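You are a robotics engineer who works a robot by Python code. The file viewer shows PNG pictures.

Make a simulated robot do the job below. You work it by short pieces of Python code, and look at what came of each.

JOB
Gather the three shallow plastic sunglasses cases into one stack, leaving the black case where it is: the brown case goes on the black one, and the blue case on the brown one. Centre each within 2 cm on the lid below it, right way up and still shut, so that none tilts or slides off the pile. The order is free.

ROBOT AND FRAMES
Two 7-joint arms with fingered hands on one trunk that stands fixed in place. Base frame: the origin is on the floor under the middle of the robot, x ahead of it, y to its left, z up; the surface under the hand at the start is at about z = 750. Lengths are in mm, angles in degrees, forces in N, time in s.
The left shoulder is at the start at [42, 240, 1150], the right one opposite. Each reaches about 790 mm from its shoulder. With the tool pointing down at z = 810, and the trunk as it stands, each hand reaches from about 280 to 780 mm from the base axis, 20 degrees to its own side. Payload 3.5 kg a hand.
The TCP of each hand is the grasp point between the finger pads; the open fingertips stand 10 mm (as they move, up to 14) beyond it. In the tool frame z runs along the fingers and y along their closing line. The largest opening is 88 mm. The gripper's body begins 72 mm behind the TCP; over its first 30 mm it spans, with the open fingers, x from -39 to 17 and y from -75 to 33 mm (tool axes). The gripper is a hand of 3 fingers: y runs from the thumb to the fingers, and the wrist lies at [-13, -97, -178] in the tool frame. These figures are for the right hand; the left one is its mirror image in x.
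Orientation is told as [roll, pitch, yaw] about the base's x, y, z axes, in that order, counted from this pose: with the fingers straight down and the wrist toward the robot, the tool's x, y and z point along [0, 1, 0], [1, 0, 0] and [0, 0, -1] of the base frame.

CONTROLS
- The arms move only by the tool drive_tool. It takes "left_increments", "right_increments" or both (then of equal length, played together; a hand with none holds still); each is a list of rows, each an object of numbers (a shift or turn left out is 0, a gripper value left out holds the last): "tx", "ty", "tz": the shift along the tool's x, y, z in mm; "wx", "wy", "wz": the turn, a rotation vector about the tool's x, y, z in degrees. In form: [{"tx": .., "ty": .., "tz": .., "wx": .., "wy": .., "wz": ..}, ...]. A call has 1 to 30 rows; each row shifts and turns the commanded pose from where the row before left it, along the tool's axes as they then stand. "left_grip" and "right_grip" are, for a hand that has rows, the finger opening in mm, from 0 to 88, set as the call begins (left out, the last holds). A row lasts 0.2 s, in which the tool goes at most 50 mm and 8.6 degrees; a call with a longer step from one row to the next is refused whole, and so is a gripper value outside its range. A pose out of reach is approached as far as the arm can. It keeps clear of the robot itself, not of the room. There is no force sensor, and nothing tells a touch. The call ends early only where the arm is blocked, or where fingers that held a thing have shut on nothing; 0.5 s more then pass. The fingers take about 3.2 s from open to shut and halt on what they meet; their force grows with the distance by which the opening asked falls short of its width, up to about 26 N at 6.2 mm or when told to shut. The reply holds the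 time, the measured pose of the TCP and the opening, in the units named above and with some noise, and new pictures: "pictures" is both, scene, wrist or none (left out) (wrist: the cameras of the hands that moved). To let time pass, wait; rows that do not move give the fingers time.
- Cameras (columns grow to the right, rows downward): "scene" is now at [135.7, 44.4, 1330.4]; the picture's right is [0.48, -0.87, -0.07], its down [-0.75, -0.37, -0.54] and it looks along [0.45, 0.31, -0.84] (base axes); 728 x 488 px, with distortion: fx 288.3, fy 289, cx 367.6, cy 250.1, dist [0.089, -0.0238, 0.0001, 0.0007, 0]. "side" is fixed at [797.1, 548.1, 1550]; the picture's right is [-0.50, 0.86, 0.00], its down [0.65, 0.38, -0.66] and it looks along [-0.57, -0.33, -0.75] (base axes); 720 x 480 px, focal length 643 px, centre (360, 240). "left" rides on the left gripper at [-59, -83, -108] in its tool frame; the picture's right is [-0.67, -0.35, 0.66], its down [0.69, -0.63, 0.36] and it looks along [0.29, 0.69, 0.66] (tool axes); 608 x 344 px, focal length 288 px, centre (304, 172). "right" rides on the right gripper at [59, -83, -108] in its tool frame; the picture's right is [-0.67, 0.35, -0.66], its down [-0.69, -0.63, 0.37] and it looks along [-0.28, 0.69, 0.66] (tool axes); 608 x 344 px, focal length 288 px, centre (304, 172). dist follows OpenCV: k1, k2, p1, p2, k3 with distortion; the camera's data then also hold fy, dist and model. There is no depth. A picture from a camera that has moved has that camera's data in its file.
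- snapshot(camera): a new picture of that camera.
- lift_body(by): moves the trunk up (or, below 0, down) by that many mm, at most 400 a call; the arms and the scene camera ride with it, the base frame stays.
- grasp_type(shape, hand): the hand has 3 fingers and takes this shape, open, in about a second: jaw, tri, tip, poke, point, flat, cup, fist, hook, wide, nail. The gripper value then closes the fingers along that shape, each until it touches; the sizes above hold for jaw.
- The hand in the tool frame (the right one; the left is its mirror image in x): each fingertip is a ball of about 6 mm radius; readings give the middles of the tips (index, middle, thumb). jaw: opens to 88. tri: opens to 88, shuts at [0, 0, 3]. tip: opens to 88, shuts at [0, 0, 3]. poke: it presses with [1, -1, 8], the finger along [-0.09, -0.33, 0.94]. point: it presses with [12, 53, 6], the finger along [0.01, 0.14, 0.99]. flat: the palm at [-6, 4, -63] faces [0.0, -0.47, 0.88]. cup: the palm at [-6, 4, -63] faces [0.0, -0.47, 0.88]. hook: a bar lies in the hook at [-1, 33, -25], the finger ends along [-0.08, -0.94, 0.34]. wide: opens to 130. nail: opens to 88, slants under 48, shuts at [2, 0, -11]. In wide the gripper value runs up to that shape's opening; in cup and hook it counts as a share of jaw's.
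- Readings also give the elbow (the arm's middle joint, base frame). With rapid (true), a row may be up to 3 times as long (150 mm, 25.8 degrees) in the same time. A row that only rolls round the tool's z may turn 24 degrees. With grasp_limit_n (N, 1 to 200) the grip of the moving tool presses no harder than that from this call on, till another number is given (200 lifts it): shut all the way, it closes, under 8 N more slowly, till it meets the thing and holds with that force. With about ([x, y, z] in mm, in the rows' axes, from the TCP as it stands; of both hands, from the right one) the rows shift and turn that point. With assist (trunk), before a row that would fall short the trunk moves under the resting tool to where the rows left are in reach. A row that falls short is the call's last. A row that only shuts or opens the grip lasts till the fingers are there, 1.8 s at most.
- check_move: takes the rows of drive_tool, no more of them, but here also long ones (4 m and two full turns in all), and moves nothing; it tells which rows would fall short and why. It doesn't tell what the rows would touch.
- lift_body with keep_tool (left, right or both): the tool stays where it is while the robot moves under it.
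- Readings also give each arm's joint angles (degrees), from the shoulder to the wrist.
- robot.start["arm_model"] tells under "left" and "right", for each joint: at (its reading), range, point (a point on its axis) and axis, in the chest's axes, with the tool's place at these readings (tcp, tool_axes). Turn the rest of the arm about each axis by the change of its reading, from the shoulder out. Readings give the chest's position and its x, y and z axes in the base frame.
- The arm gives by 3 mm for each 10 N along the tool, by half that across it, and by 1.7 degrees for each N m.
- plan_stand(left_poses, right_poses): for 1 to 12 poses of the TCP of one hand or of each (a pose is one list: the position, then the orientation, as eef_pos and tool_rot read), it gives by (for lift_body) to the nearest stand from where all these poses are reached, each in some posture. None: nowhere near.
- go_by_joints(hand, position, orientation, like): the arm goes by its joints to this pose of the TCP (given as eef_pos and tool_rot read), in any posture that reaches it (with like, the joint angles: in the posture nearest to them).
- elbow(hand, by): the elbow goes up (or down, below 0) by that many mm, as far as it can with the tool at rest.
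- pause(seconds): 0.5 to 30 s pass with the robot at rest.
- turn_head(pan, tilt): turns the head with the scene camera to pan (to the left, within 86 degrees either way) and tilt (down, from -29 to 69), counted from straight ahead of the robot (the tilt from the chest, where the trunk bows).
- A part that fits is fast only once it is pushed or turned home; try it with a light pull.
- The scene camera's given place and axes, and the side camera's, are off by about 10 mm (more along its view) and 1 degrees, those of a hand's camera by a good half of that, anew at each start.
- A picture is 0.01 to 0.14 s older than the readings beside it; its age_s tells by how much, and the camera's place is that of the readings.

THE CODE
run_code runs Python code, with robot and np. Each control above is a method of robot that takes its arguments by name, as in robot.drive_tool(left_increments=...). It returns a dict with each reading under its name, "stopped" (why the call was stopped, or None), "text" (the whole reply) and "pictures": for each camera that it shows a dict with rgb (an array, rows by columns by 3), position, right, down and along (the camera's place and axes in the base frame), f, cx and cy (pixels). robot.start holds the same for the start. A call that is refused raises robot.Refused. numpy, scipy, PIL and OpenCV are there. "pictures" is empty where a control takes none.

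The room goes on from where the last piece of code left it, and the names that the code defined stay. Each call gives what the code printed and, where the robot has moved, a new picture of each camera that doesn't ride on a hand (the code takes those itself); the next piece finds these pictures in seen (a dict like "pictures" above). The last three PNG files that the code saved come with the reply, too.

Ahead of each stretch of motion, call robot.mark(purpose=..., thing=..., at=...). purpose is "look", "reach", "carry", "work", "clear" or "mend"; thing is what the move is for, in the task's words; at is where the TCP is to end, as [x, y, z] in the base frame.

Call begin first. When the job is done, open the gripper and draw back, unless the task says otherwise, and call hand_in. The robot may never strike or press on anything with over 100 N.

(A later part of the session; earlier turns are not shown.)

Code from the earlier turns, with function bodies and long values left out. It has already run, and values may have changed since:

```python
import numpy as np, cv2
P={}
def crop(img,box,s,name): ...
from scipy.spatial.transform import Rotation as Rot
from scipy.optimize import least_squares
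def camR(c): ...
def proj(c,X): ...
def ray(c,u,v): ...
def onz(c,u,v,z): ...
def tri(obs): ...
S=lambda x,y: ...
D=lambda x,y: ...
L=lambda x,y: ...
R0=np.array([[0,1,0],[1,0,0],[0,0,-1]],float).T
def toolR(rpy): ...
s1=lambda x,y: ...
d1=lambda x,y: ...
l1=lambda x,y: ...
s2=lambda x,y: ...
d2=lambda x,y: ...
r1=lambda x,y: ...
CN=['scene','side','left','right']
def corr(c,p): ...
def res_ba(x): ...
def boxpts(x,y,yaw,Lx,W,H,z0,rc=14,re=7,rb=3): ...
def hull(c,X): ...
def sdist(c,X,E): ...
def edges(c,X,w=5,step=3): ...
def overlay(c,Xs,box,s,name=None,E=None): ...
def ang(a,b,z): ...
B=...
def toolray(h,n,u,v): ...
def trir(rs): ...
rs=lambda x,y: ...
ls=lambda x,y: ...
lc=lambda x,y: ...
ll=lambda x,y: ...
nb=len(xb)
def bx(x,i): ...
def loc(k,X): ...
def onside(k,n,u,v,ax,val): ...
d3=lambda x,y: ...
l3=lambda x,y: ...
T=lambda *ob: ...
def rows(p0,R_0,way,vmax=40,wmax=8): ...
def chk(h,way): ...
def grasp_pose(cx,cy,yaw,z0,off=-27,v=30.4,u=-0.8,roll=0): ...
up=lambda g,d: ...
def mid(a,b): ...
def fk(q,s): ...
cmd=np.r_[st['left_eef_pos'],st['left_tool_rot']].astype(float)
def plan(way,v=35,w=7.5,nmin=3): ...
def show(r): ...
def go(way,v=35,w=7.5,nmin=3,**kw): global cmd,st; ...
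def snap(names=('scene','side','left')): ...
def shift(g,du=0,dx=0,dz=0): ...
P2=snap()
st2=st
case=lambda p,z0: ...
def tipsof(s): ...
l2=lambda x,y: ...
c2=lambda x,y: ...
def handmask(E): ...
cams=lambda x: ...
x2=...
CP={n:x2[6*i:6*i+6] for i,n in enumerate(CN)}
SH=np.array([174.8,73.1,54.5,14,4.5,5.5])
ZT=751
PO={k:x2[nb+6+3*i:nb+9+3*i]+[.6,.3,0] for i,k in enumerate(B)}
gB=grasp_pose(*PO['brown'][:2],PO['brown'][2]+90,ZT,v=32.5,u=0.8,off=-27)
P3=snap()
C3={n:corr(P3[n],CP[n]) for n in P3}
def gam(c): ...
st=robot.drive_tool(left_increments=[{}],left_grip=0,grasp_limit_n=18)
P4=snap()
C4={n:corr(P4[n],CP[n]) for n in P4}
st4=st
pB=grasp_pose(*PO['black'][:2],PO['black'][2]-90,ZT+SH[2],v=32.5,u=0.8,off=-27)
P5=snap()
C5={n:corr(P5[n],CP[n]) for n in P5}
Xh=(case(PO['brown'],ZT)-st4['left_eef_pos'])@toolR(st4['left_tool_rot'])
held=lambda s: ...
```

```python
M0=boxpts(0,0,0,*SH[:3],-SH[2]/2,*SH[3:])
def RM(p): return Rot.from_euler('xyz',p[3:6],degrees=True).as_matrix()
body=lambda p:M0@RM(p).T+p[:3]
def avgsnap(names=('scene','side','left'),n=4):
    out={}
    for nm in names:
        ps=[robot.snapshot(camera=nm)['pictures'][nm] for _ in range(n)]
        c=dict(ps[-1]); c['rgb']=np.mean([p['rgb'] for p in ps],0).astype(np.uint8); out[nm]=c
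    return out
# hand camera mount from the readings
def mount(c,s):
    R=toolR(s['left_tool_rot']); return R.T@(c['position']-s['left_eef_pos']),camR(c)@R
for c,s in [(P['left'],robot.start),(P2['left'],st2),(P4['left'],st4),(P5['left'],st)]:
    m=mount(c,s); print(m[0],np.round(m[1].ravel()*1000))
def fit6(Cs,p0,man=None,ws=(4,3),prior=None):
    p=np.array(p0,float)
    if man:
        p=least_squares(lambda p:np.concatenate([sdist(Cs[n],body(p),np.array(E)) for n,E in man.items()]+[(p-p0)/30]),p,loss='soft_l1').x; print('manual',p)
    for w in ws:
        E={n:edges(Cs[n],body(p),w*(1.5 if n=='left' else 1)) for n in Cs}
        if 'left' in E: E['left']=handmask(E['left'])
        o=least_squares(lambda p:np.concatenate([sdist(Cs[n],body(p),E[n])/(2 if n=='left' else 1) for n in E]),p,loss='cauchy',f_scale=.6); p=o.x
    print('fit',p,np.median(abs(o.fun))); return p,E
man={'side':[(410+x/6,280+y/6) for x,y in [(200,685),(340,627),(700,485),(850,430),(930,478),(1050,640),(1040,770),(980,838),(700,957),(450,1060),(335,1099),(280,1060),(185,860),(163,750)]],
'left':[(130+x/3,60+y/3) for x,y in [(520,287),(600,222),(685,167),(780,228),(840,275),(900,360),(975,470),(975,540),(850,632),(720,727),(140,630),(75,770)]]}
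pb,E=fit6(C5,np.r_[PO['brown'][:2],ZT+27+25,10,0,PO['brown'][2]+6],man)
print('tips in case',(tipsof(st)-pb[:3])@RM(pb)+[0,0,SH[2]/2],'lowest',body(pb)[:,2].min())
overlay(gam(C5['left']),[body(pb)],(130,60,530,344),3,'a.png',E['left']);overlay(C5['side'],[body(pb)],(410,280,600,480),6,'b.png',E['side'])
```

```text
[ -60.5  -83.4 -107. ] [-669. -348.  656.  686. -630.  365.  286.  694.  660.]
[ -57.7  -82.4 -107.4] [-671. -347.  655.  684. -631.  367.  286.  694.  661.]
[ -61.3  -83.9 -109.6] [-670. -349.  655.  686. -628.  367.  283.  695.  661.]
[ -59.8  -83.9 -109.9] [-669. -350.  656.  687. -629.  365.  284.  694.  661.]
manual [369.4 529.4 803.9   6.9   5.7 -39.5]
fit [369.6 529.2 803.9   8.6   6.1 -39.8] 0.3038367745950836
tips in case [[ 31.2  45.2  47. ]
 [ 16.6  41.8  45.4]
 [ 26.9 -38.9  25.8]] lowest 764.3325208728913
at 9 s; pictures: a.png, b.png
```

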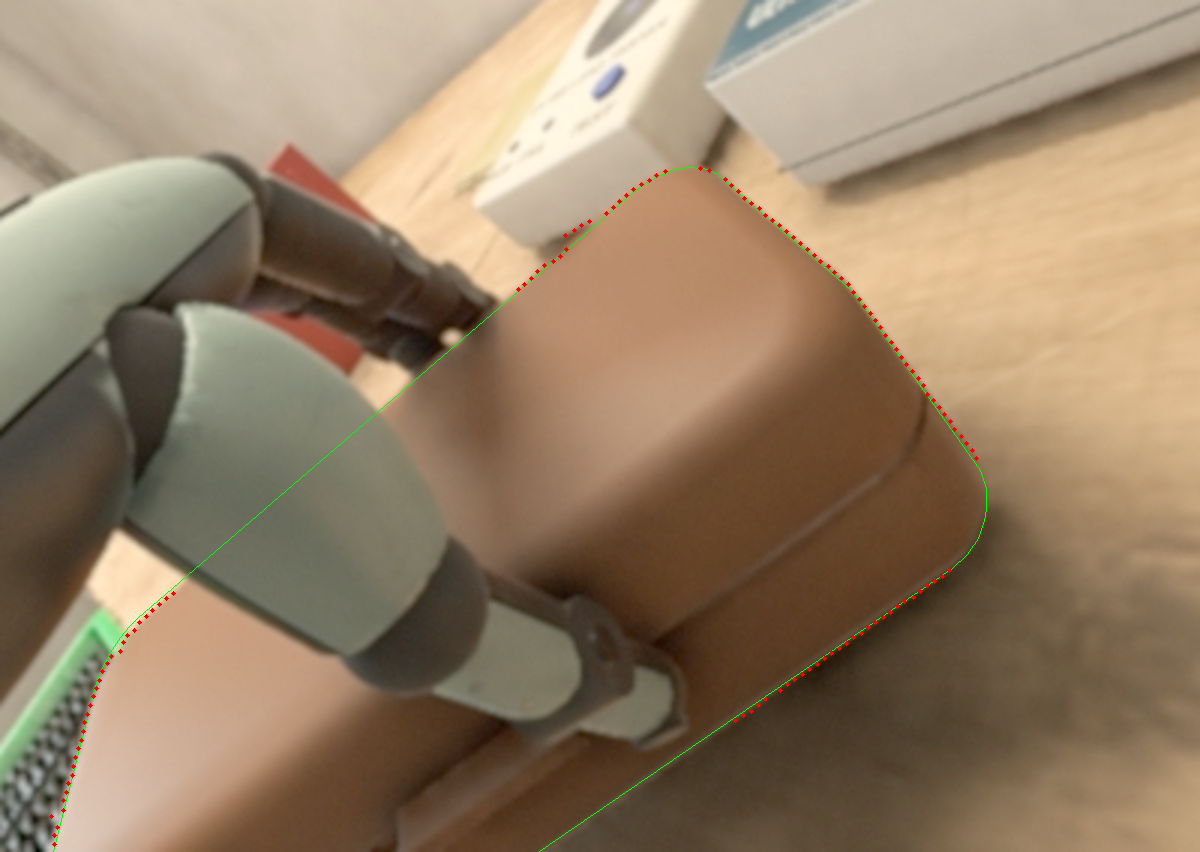

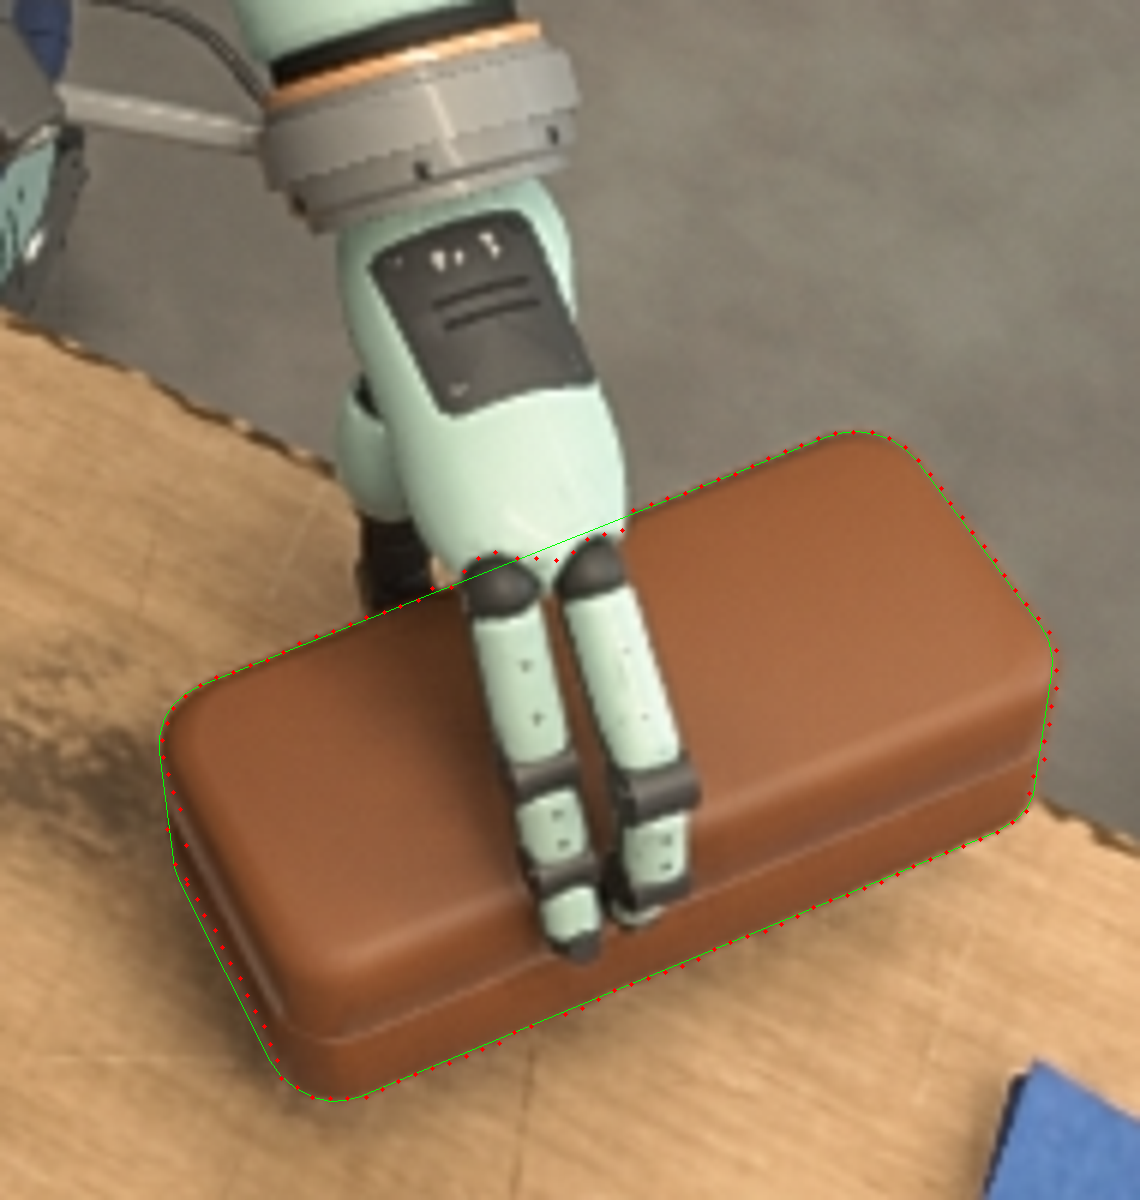

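```python
r=robot.snapshot(camera='left'); print(r['text'])
a=r['pictures']['left']['rgb']
m=np.mean([mount(c,s)[0] for c,s in [(P['left'],robot.start),(P2['left'],st2),(P4['left'],st4),(P5['left'],st)]],0); print(m)
c=dict(C5['left']);c['rgb']=a
cs=dict(C5['side']);cs['rgb']=robot.snapshot(camera='side')['pictures']['side']['rgb']
p_,E=fit6({'left':c,'side':cs,'scene':C5['scene']},pb)
overlay(gam(c),[body(pb)],(130,60,530,344),3,'a.png')
```

```text
taken
[ -59.8  -83.4 -108.5]
fit [369.6 529.2 803.8   8.8   6.1 -39.8] 0.3089787990235209
at 9 s; pictures: a.png
```

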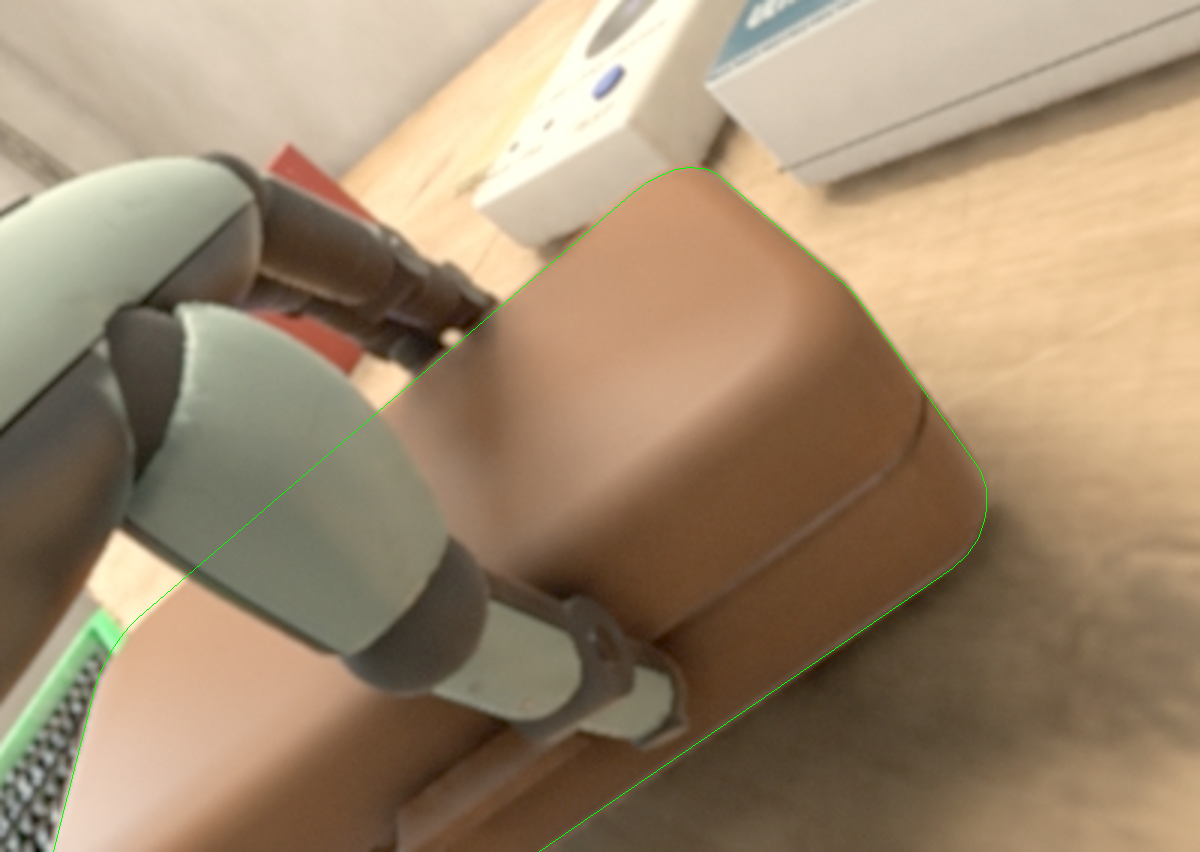

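```python
def inhand(p,s):
    R=toolR(s['left_tool_rot']); return R.T@(p[:3]-s['left_eef_pos']),R.T@RM(p)
def handfor(p,G):
    p=np.array(p,float); R=RM(p)@G[1].T
    return p[:3]-R@G[0],list(Rot.from_matrix(R@R0.T).as_euler('xyz',degrees=True))
def casefrom(s,G):
    R=toolR(s['left_tool_rot']); return np.r_[R@G[0]+s['left_eef_pos'],Rot.from_matrix(R@G[1]).as_euler('xyz',degrees=True)]
def cams_now():
    Q=snap(); c=Q['left']; c['position']=np.array(st['left_eef_pos'])+toolR(st['left_tool_rot'])@[-59,-83,-107.5]
    return {n:corr(Q[n],CP[n]) for n in Q}
G=inhand(p_,st)
H=SH[2]; K=PO['black']; tgt=np.r_[K[:2],ZT+1.5*H,0,0,K[2]-180]
w1=handfor([376,497,857,2,1.5,-47],G); wm=handfor([400,385,863,0,0,-70],G); w2=handfor(tgt+[0,0,18,0,0,0],G)
print(w1,w2)
robot.mark(purpose='carry',thing='brown case',at=[float(v) for v in handfor(tgt,G)[0]])
go([w1,wm,w2],v=28,w=6)
C6=cams_now()
p6,E=fit6(C6,casefrom(st,G),ws=(6,4,3)); print('pred',casefrom(st,G))
print('tips in case',(tipsof(st)-p6[:3])@RM(p6)+[0,0,H/2],'lowest',body(p6)[:,2].min())
XK=case(K,ZT)
overlay(gam(C6['left']),[body(p6)],(130,30,608,344),3,'a.png');overlay(C6['side'],[body(p6),XK],(210,250,420,440),6,'b.png');overlay(C6['scene'],[body(p6),XK],(280,220,430,340),7,'c.png')
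```

```text
(array([394.1, 478.6, 868.8]), [np.float64(-5.441042892649967), np.float64(-16.527136117645245), np.float64(42.023534927678135)]) (array([422.1, 254.7, 863.2]), [np.float64(-7.024783275958255), np.float64(-14.54695591769396), np.float64(-0.29472936347834977)])
13 rows; cmd [422.1 254.7 863.2  -7.  -14.5  -0.3]
{'stopped': None, 'time_s': 12.5, 'left_eef_pos': [420.5, 254.1, 863.8], 'left_tool_rot': [-7.0, -14.3, -0.3], 'left_grip_width': 76.2, 'left_fingertips': [[-4.8, 44.6, 4.7], [9.7, 40.8, 3.6], [0.0, -42.9, 3.2]], 'left_joint angles': [-6.1, 24.5, -10.1, 114.8, 28.2, -57.9, 36.7], 'left_elbow': [7.0, 360.2, 986.9], 'chest position': [-15.7, 1.3, 1261.1]}
fit [419.8 280.5 850.1  -0.    1.6 -89.4] 0.28142551180073383
pred [419.2 279.5 851.4  -0.2   0.  -89.8]
tips in case [[ 31.9  44.6  48.9]
 [ 17.4  41.3  46.9]
 [ 26.2 -40.3  27.9]] lowest 820.6407897722454
at 12 s; pictures: scene, side, a.png, b.png, c.png
```

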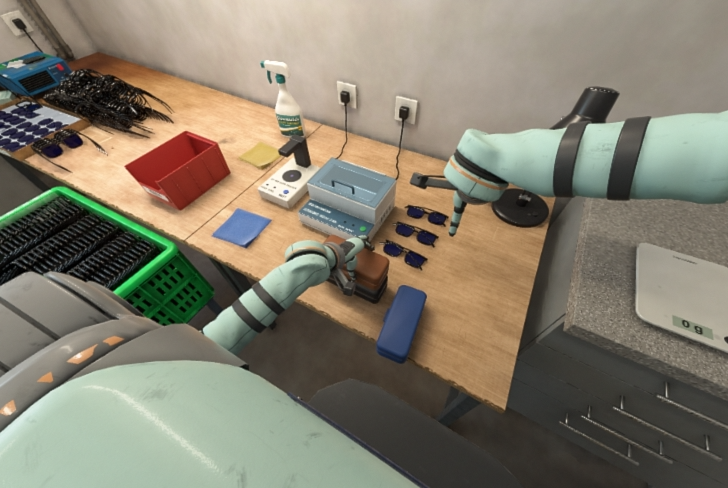

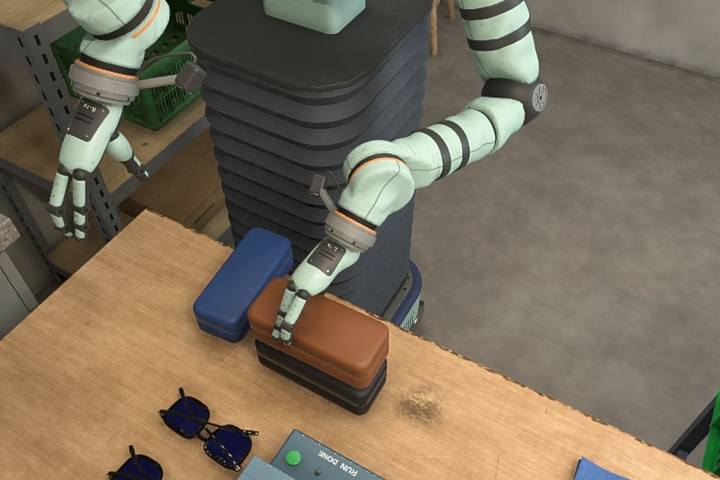

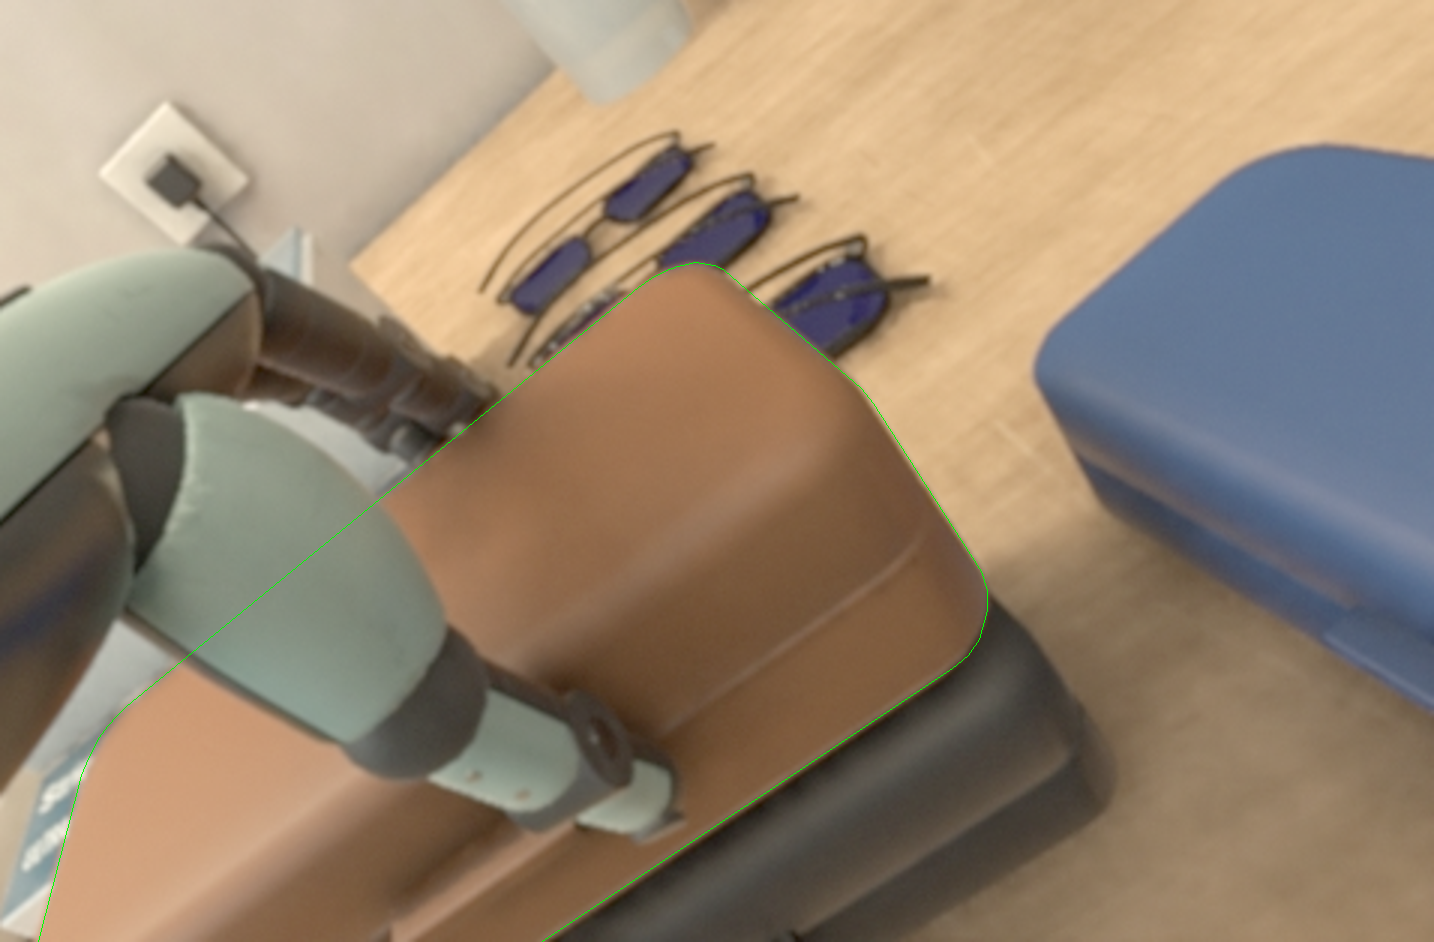

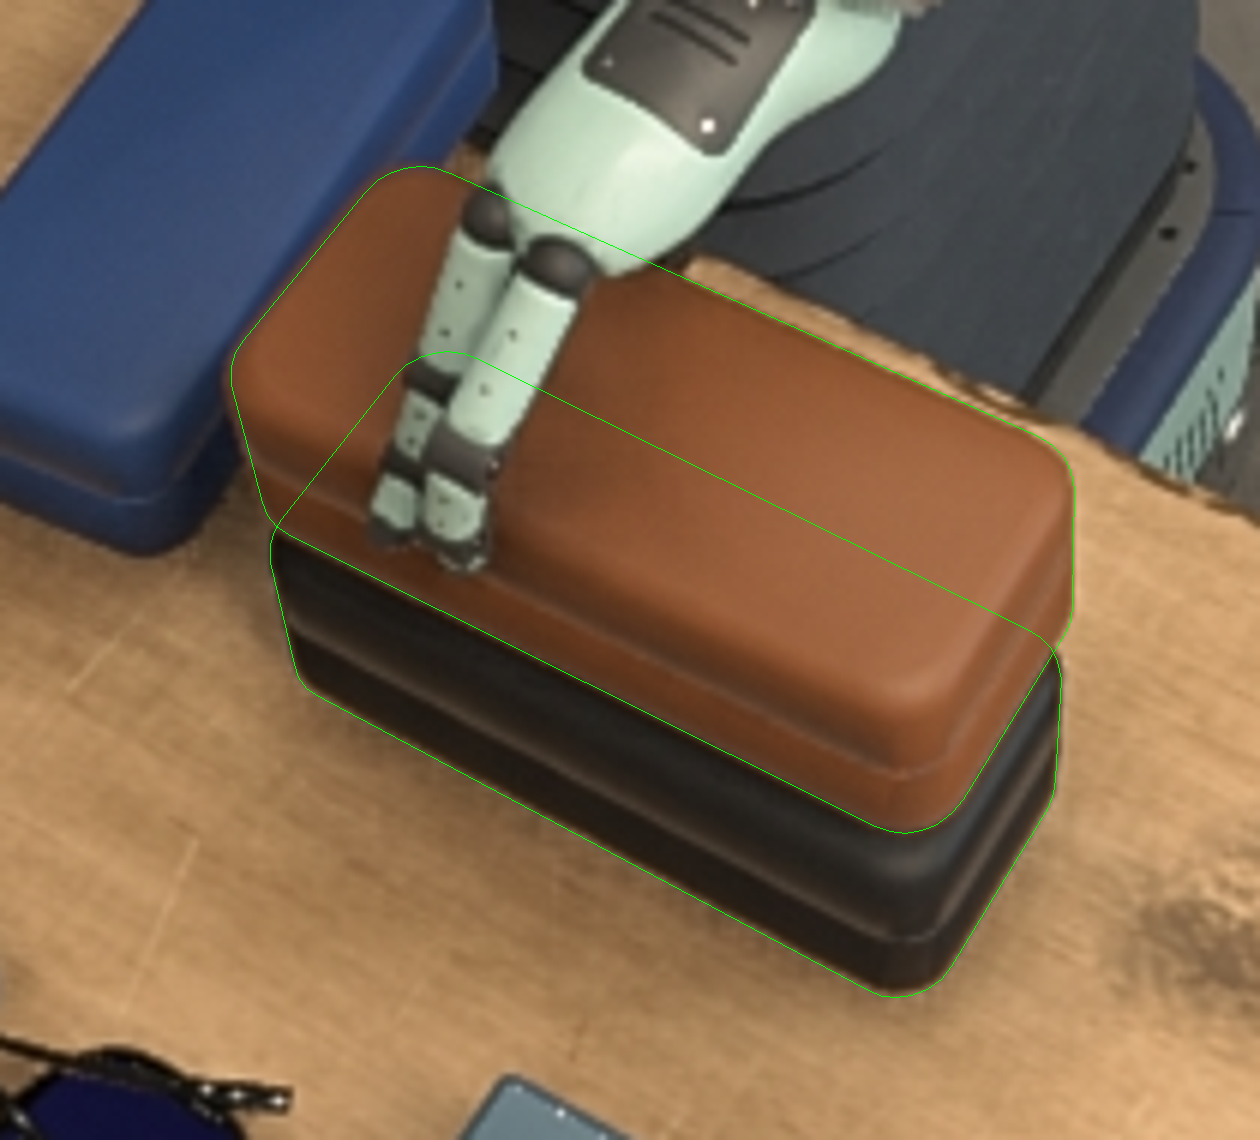

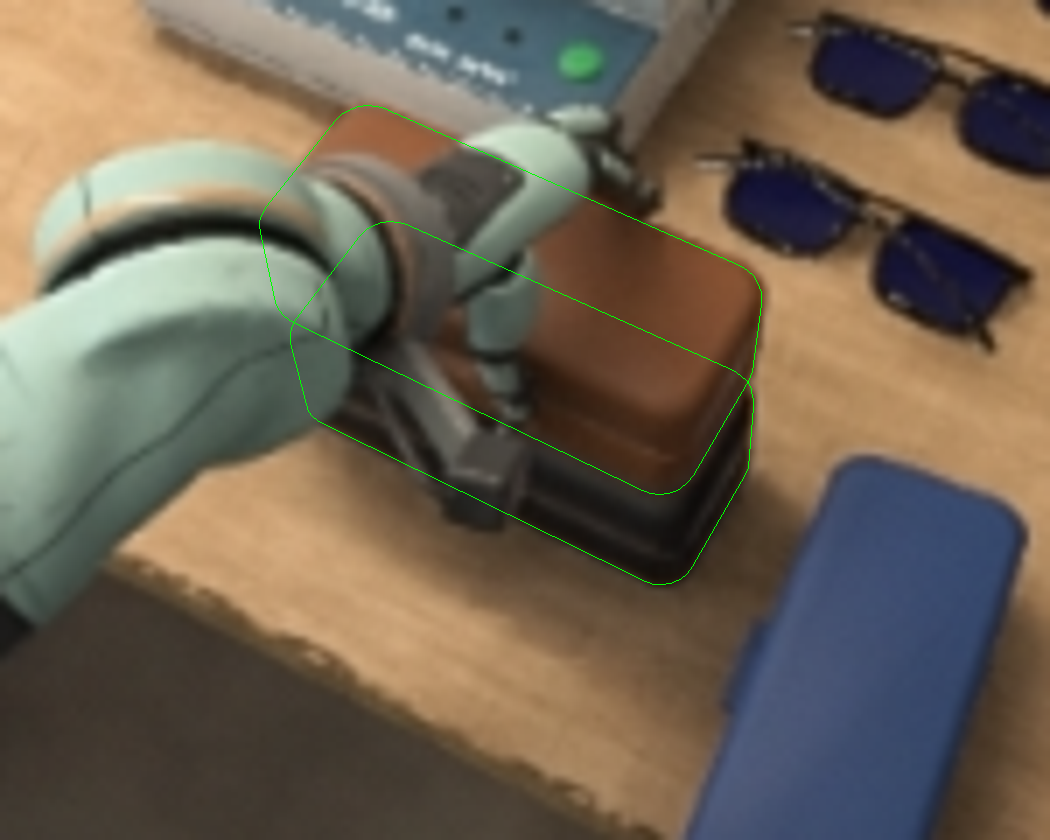

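```python
sc={'left_eef_pos':cmd[:3],'left_tool_rot':cmd[3:]}
G=inhand(p6,sc)
w=handfor(tgt+[-.3,0,-1.0,0,0.3,0],G); print(w)
robot.mark(purpose='carry',thing='brown case',at=[float(v) for v in w[0]])
go([w],v=9)
C7=cams_now()
p7,E=fit6(C7,casefrom(st,G),ws=(4,3)); print('pred',casefrom(st,G))
overlay(gam(C7['left']),[body(p7),XK],(130,30,608,344),3,'a.png');overlay(C7['side'],[],(210,250,420,440),5,'b.png')
```

```text
(array([422.7, 254.7, 845.3]), [np.float64(-8.335192356619899), np.float64(-14.602826839558233), np.float64(-0.3290713850741759)])
4 rows; cmd [422.7 254.7 845.3  -8.3 -14.6  -0.3]
{'stopped': None, 'time_s': 13.7, 'left_eef_pos': [421.8, 254.2, 849.0], 'left_tool_rot': [-8.4, -15.2, -0.2], 'left_grip_width': 75.8, 'left_fingertips': [[-5.3, 45.9, 3.4], [9.9, 40.9, 2.9], [0.0, -42.9, 3.2]], 'left_joint angles': [-6.4, 24.7, -10.8, 111.4, 27.6, -52.3, 34.9], 'left_elbow': [5.0, 360.1, 983.2], 'chest position': [-16.9, 0.6, 1262.0]}
fit [421.3 280.3 835.3   2.2   0.2 -89.5] 0.3413031224584131
pred [419.8 279.7 835.4   0.6   0.2 -89.7]
at 14 s; pictures: scene, side, a.png, b.png
```

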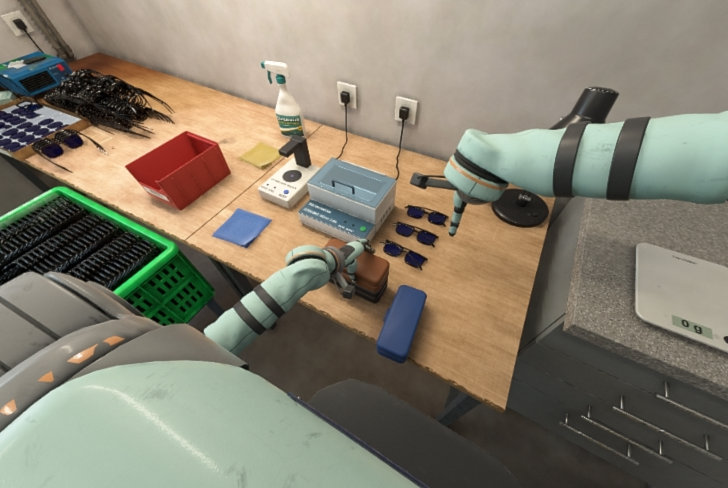

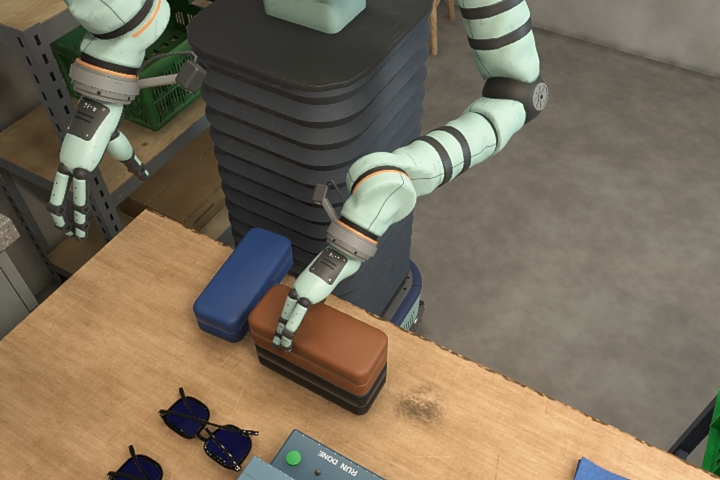

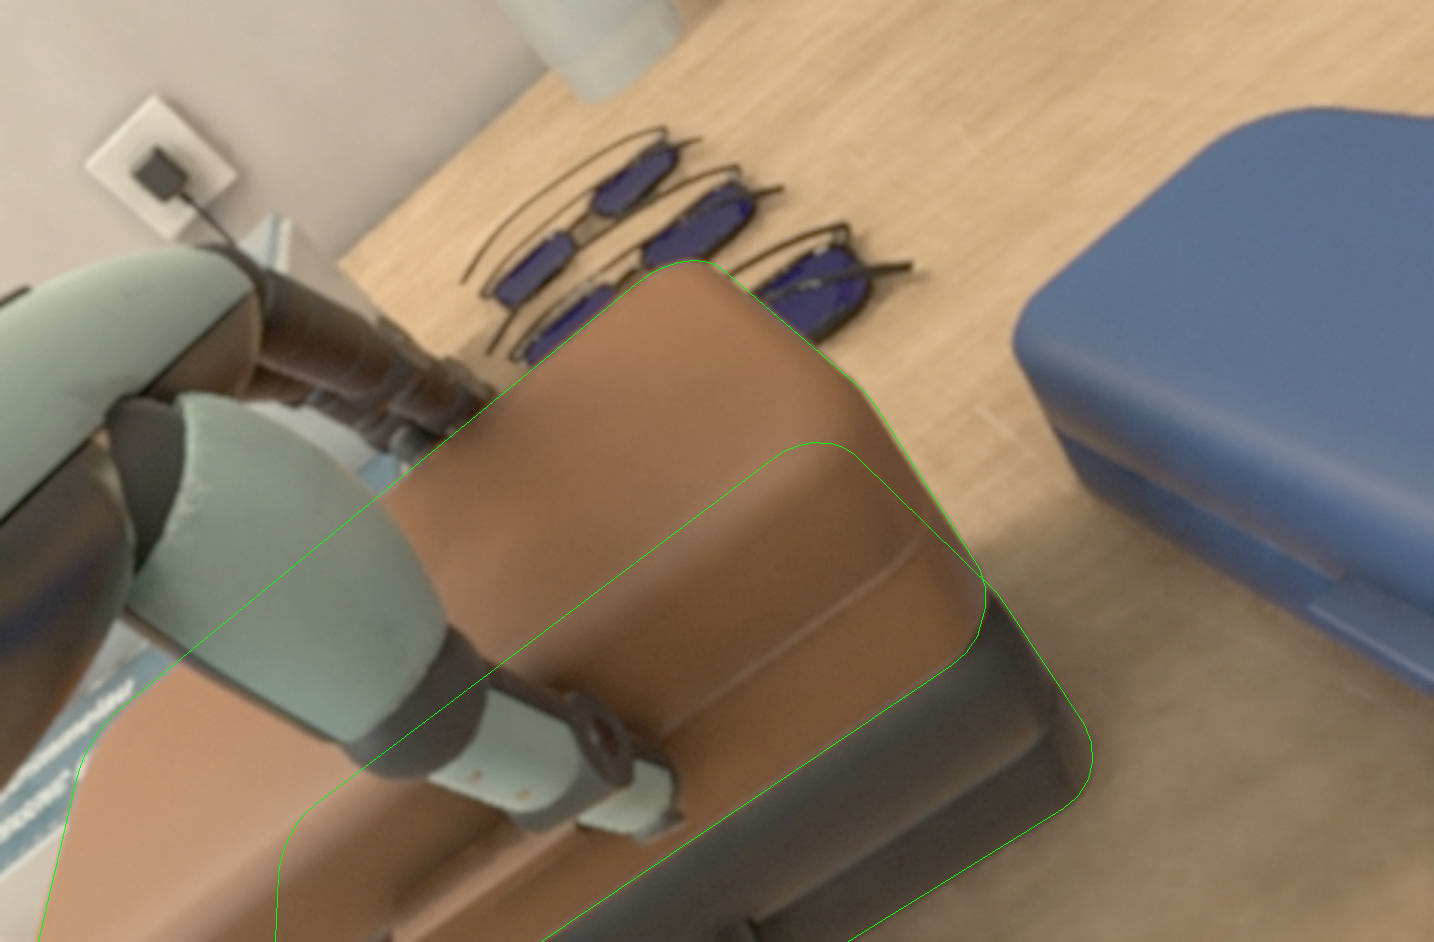

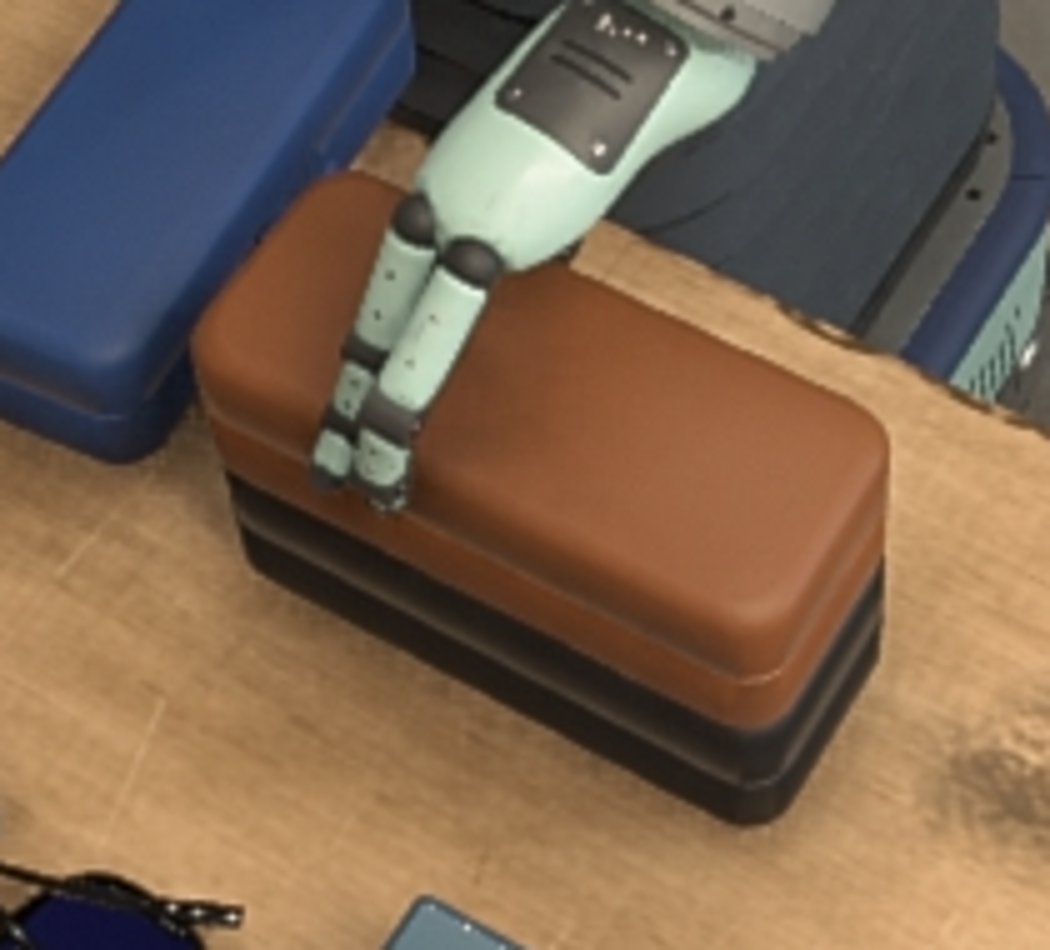

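```python
robot.mark(purpose='clear',thing='brown case',at=[float(v) for v in cmd[:3]+[0,0,3]])
go([(cmd[:3]+[0,0,3],cmd[3:])],left_grip=88)
TH=19
gU=grasp_pose(*PO['blue'][:2],PO['blue'][2]-90,ZT,v=36.3,u=0.8,off=-27,roll=4)
wayU=[(cmd[:3]+[-2,-4,42],[-7,-15,-3]),([385,195,905],[-2,-17,-42]),shift(gU,du=-10,dz=56)]
Q,rw=plan(wayU)
def boxd(X,c,h): 
    d=np.abs(X-c)-h; return np.linalg.norm(np.maximum(d,0),axis=-1)+np.minimum(d.max(-1),0)
ax=np.array([0,.6,.8]); e2=np.array([0,.8,-.6]); aa=np.linspace(0,2*np.pi,24)
ring=lambda c,r:np.array(c)+r*(np.cos(aa)[:,None]*[1,0,0]+np.sin(aa)[:,None]*e2)
parts={'tips':(np.array([[-5,49,2],[9,50,3],[0,-50,1],[-3,-35,-42]]),7),'cuff':(np.vstack([ring([13,-45,-109],33),ring([13,-60,-129],35)]),0),'wrist':(np.array([[13,-97,-178]]),55),'cam':(np.array([[-62,-90,-115]]),28)}
def clear(Q,top=864):
    for q in Q: print(q,{k:round(float((boxd(X@toolR(q[3:]).T+q[:3],np.array([421,280,(751+top)/2]),np.array([37,88,(top-751)/2]))-r).min())) for k,(X,r) in parts.items()})
clear(list(Q)+[np.r_[gU[0],gU[1]]])
print(robot.check_move(left_increments=rw)['text'])
```

```text
3 rows; cmd [422.7 254.7 848.3  -8.3 -14.6  -0.3]
{'stopped': None, 'time_s': 15.7, 'left_eef_pos': [422.3, 253.6, 848.0], 'left_tool_rot': [-8.4, -14.7, -0.2], 'left_grip_width': 86.4, 'left_fingertips': [[-4.7, 50.3, 1.7], [10.3, 50.0, 3.7], [0.0, -50.0, 1.7]], 'left_joint angles': [-6.2, 24.8, -10.8, 111.4, 28.0, -53.0, 35.1], 'left_elbow': [2.7, 365.2, 982.5], 'chest position': [-15.5, 1.4, 1260.7]}
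[422.4 253.9 862.2  -8.  -14.7  -0.8] {'tips': 3, 'cuff': 81, 'wrist': 118, 'cam': 96}
[420.9 251.  889.6  -7.1 -15.   -2.8] {'tips': 9, 'cuff': 105, 'wrist': 142, 'cam': 118}
[414.4 240.3 897.8  -5.6 -15.5 -10.4] {'tips': 19, 'cuff': 113, 'wrist': 150, 'cam': 130}
[407.6 229.8 901.3  -4.7 -15.9 -18. ] {'tips': 24, 'cuff': 116, 'wrist': 152, 'cam': 138}
[400.7 219.2 903.3  -3.9 -16.3 -25.6] {'tips': 29, 'cuff': 117, 'wrist': 153, 'cam': 144}
[393.6 208.3 904.5  -3.  -16.6 -33.2] {'tips': 32, 'cuff': 118, 'wrist': 152, 'cam': 148}
[386.2 196.9 905.   -2.2 -16.9 -40.8] {'tips': 35, 'cuff': 117, 'wrist': 150, 'cam': 151}
[378.4 184.6 903.2  -1.1 -17.3 -48.5] {'tips': 37, 'cuff': 114, 'wrist': 146, 'cam': 151}
[370.4 171.8 896.6  -0.1 -17.7 -56.1] {'tips': 36, 'cuff': 107, 'wrist': 137, 'cam': 147}
[362.  158.4 886.1   1.  -18.  -63.8] {'tips': 36, 'cuff': 97, 'wrist': 124, 'cam': 140}
[353.4 144.5 872.3   2.1 -18.4 -71.4] {'tips': 39, 'cuff': 83, 'wrist': 108, 'cam': 130}
[345.8 132.1 858.5   3.  -18.7 -78. ] {'tips': 43, 'cuff': 70, 'wrist': 93, 'cam': 120}
[340.6 123.7 848.5   3.7 -18.9 -82.4] {'tips': 47, 'cuff': 61, 'wrist': 82, 'cam': 113}
[337.9 119.4 843.3   4.  -19.  -84.6] {'tips': 50, 'cuff': 56, 'wrist': 76, 'cam': 110}
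[338.9 109.5 787.3   4.  -19.  -84.6] {'tips': 54, 'cuff': 17, 'wrist': 29, 'cam': 98}
every row is in reach
left fingertips at the last pose, as now bent (base frame): [[337.0, 70.0, 857.0], [352.0, 71.0, 857.0], [333.0, 165.0, 826.0]]
at 16 s; pictures: scene, side
```

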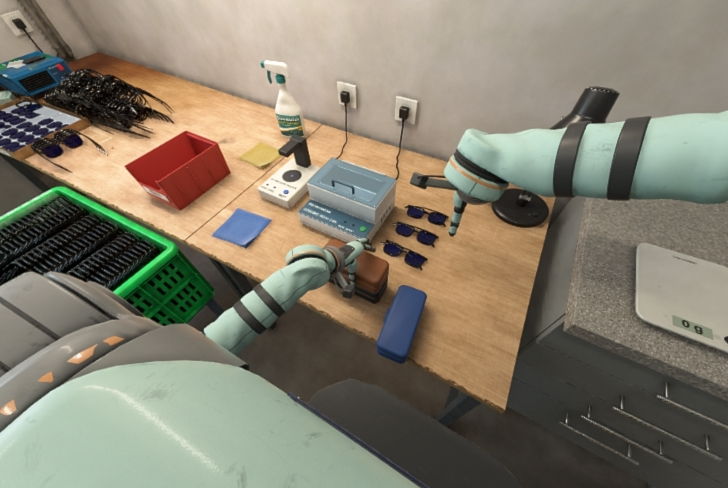

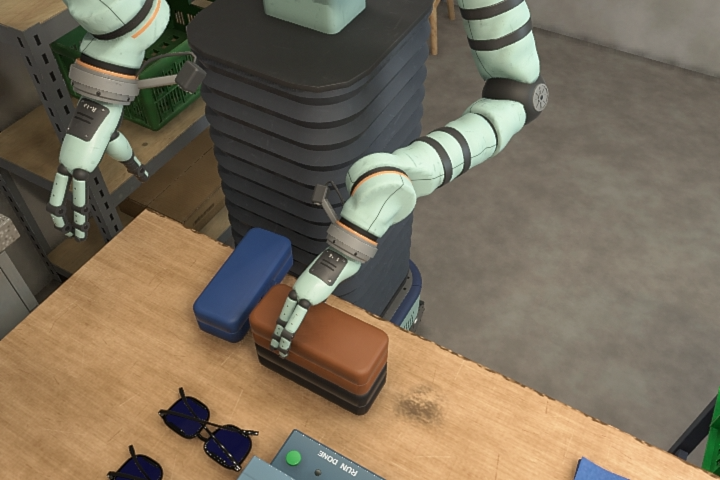

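```python
robot.mark(purpose='reach',thing='blue case',at=[float(v) for v in gU[0]])
wayU=[(cmd[:3]+[-1,-4,46],[-7.5,-15,-2]),([385,195,907],[-2,-17,-42]),shift(gU,du=-9,dz=48)]
go(wayU,v=32)
C8=cams_now()
def fit3(Cs,p0,z0,free_z=False,ws=(4,3),mask=None):
    p=np.r_[p0,z0]
    for w in ws:
        E={n:edges(Cs[n],case(p[:3],p[3]),w*(1.5 if n=='left' else 1)) for n in Cs}
        if 'left' in E: E['left']=handmask(E['left'])
        o=least_squares(lambda p:np.concatenate([sdist(Cs[n],case(p[:3],p[3] if free_z else z0),E[n])/(2 if n=='left' else 1) for n in E]),p,loss='cauchy',f_scale=.6); p=o.x
        if not free_z: p[3]=z0
    return p
print('brown',fit3({n:C8[n] for n in ['scene','side']},K,ZT+56,True))
print('blue left',fit3({'left':C8['left']},PO['blue'],ZT,True),'all',fit3(C8,PO['blue'],ZT,True),PO['blue'])
overlay(gam(C8['left']),[case(PO['blue'],ZT)],(130,30,608,344),3,'a.png');overlay(C8['side'],[case(K,ZT+56),case(PO['blue'],ZT)],(170,130,450,440),4,'b.png')
```

```text
15 rows; cmd [338.  118.4 835.3   4.  -19.  -84.6]
{'stopped': None, 'time_s': 19.2, 'left_eef_pos': [337.2, 117.0, 836.7], 'left_tool_rot': [4.1, -19.0, -84.7], 'left_grip_width': 86.4, 'left_fingertips': [[-4.7, 50.3, 1.7], [10.3, 50.0, 3.7], [0.0, -50.0, 1.7]], 'left_joint angles': [14.5, 46.5, -43.4, 102.7, 104.5, -47.9, -57.2], 'left_elbow': [109.2, 439.9, 1050.4], 'chest position': [-15.8, 1.5, 1262.0]}
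brown [422.8 281.7  90.5 812.4]
blue left [364.2 111.7   5.7 751.1] all [364.8 111.6   5.7 750.9] [365.7 112.8   5.4]
at 19 s; pictures: scene, side, a.png, b.png
```

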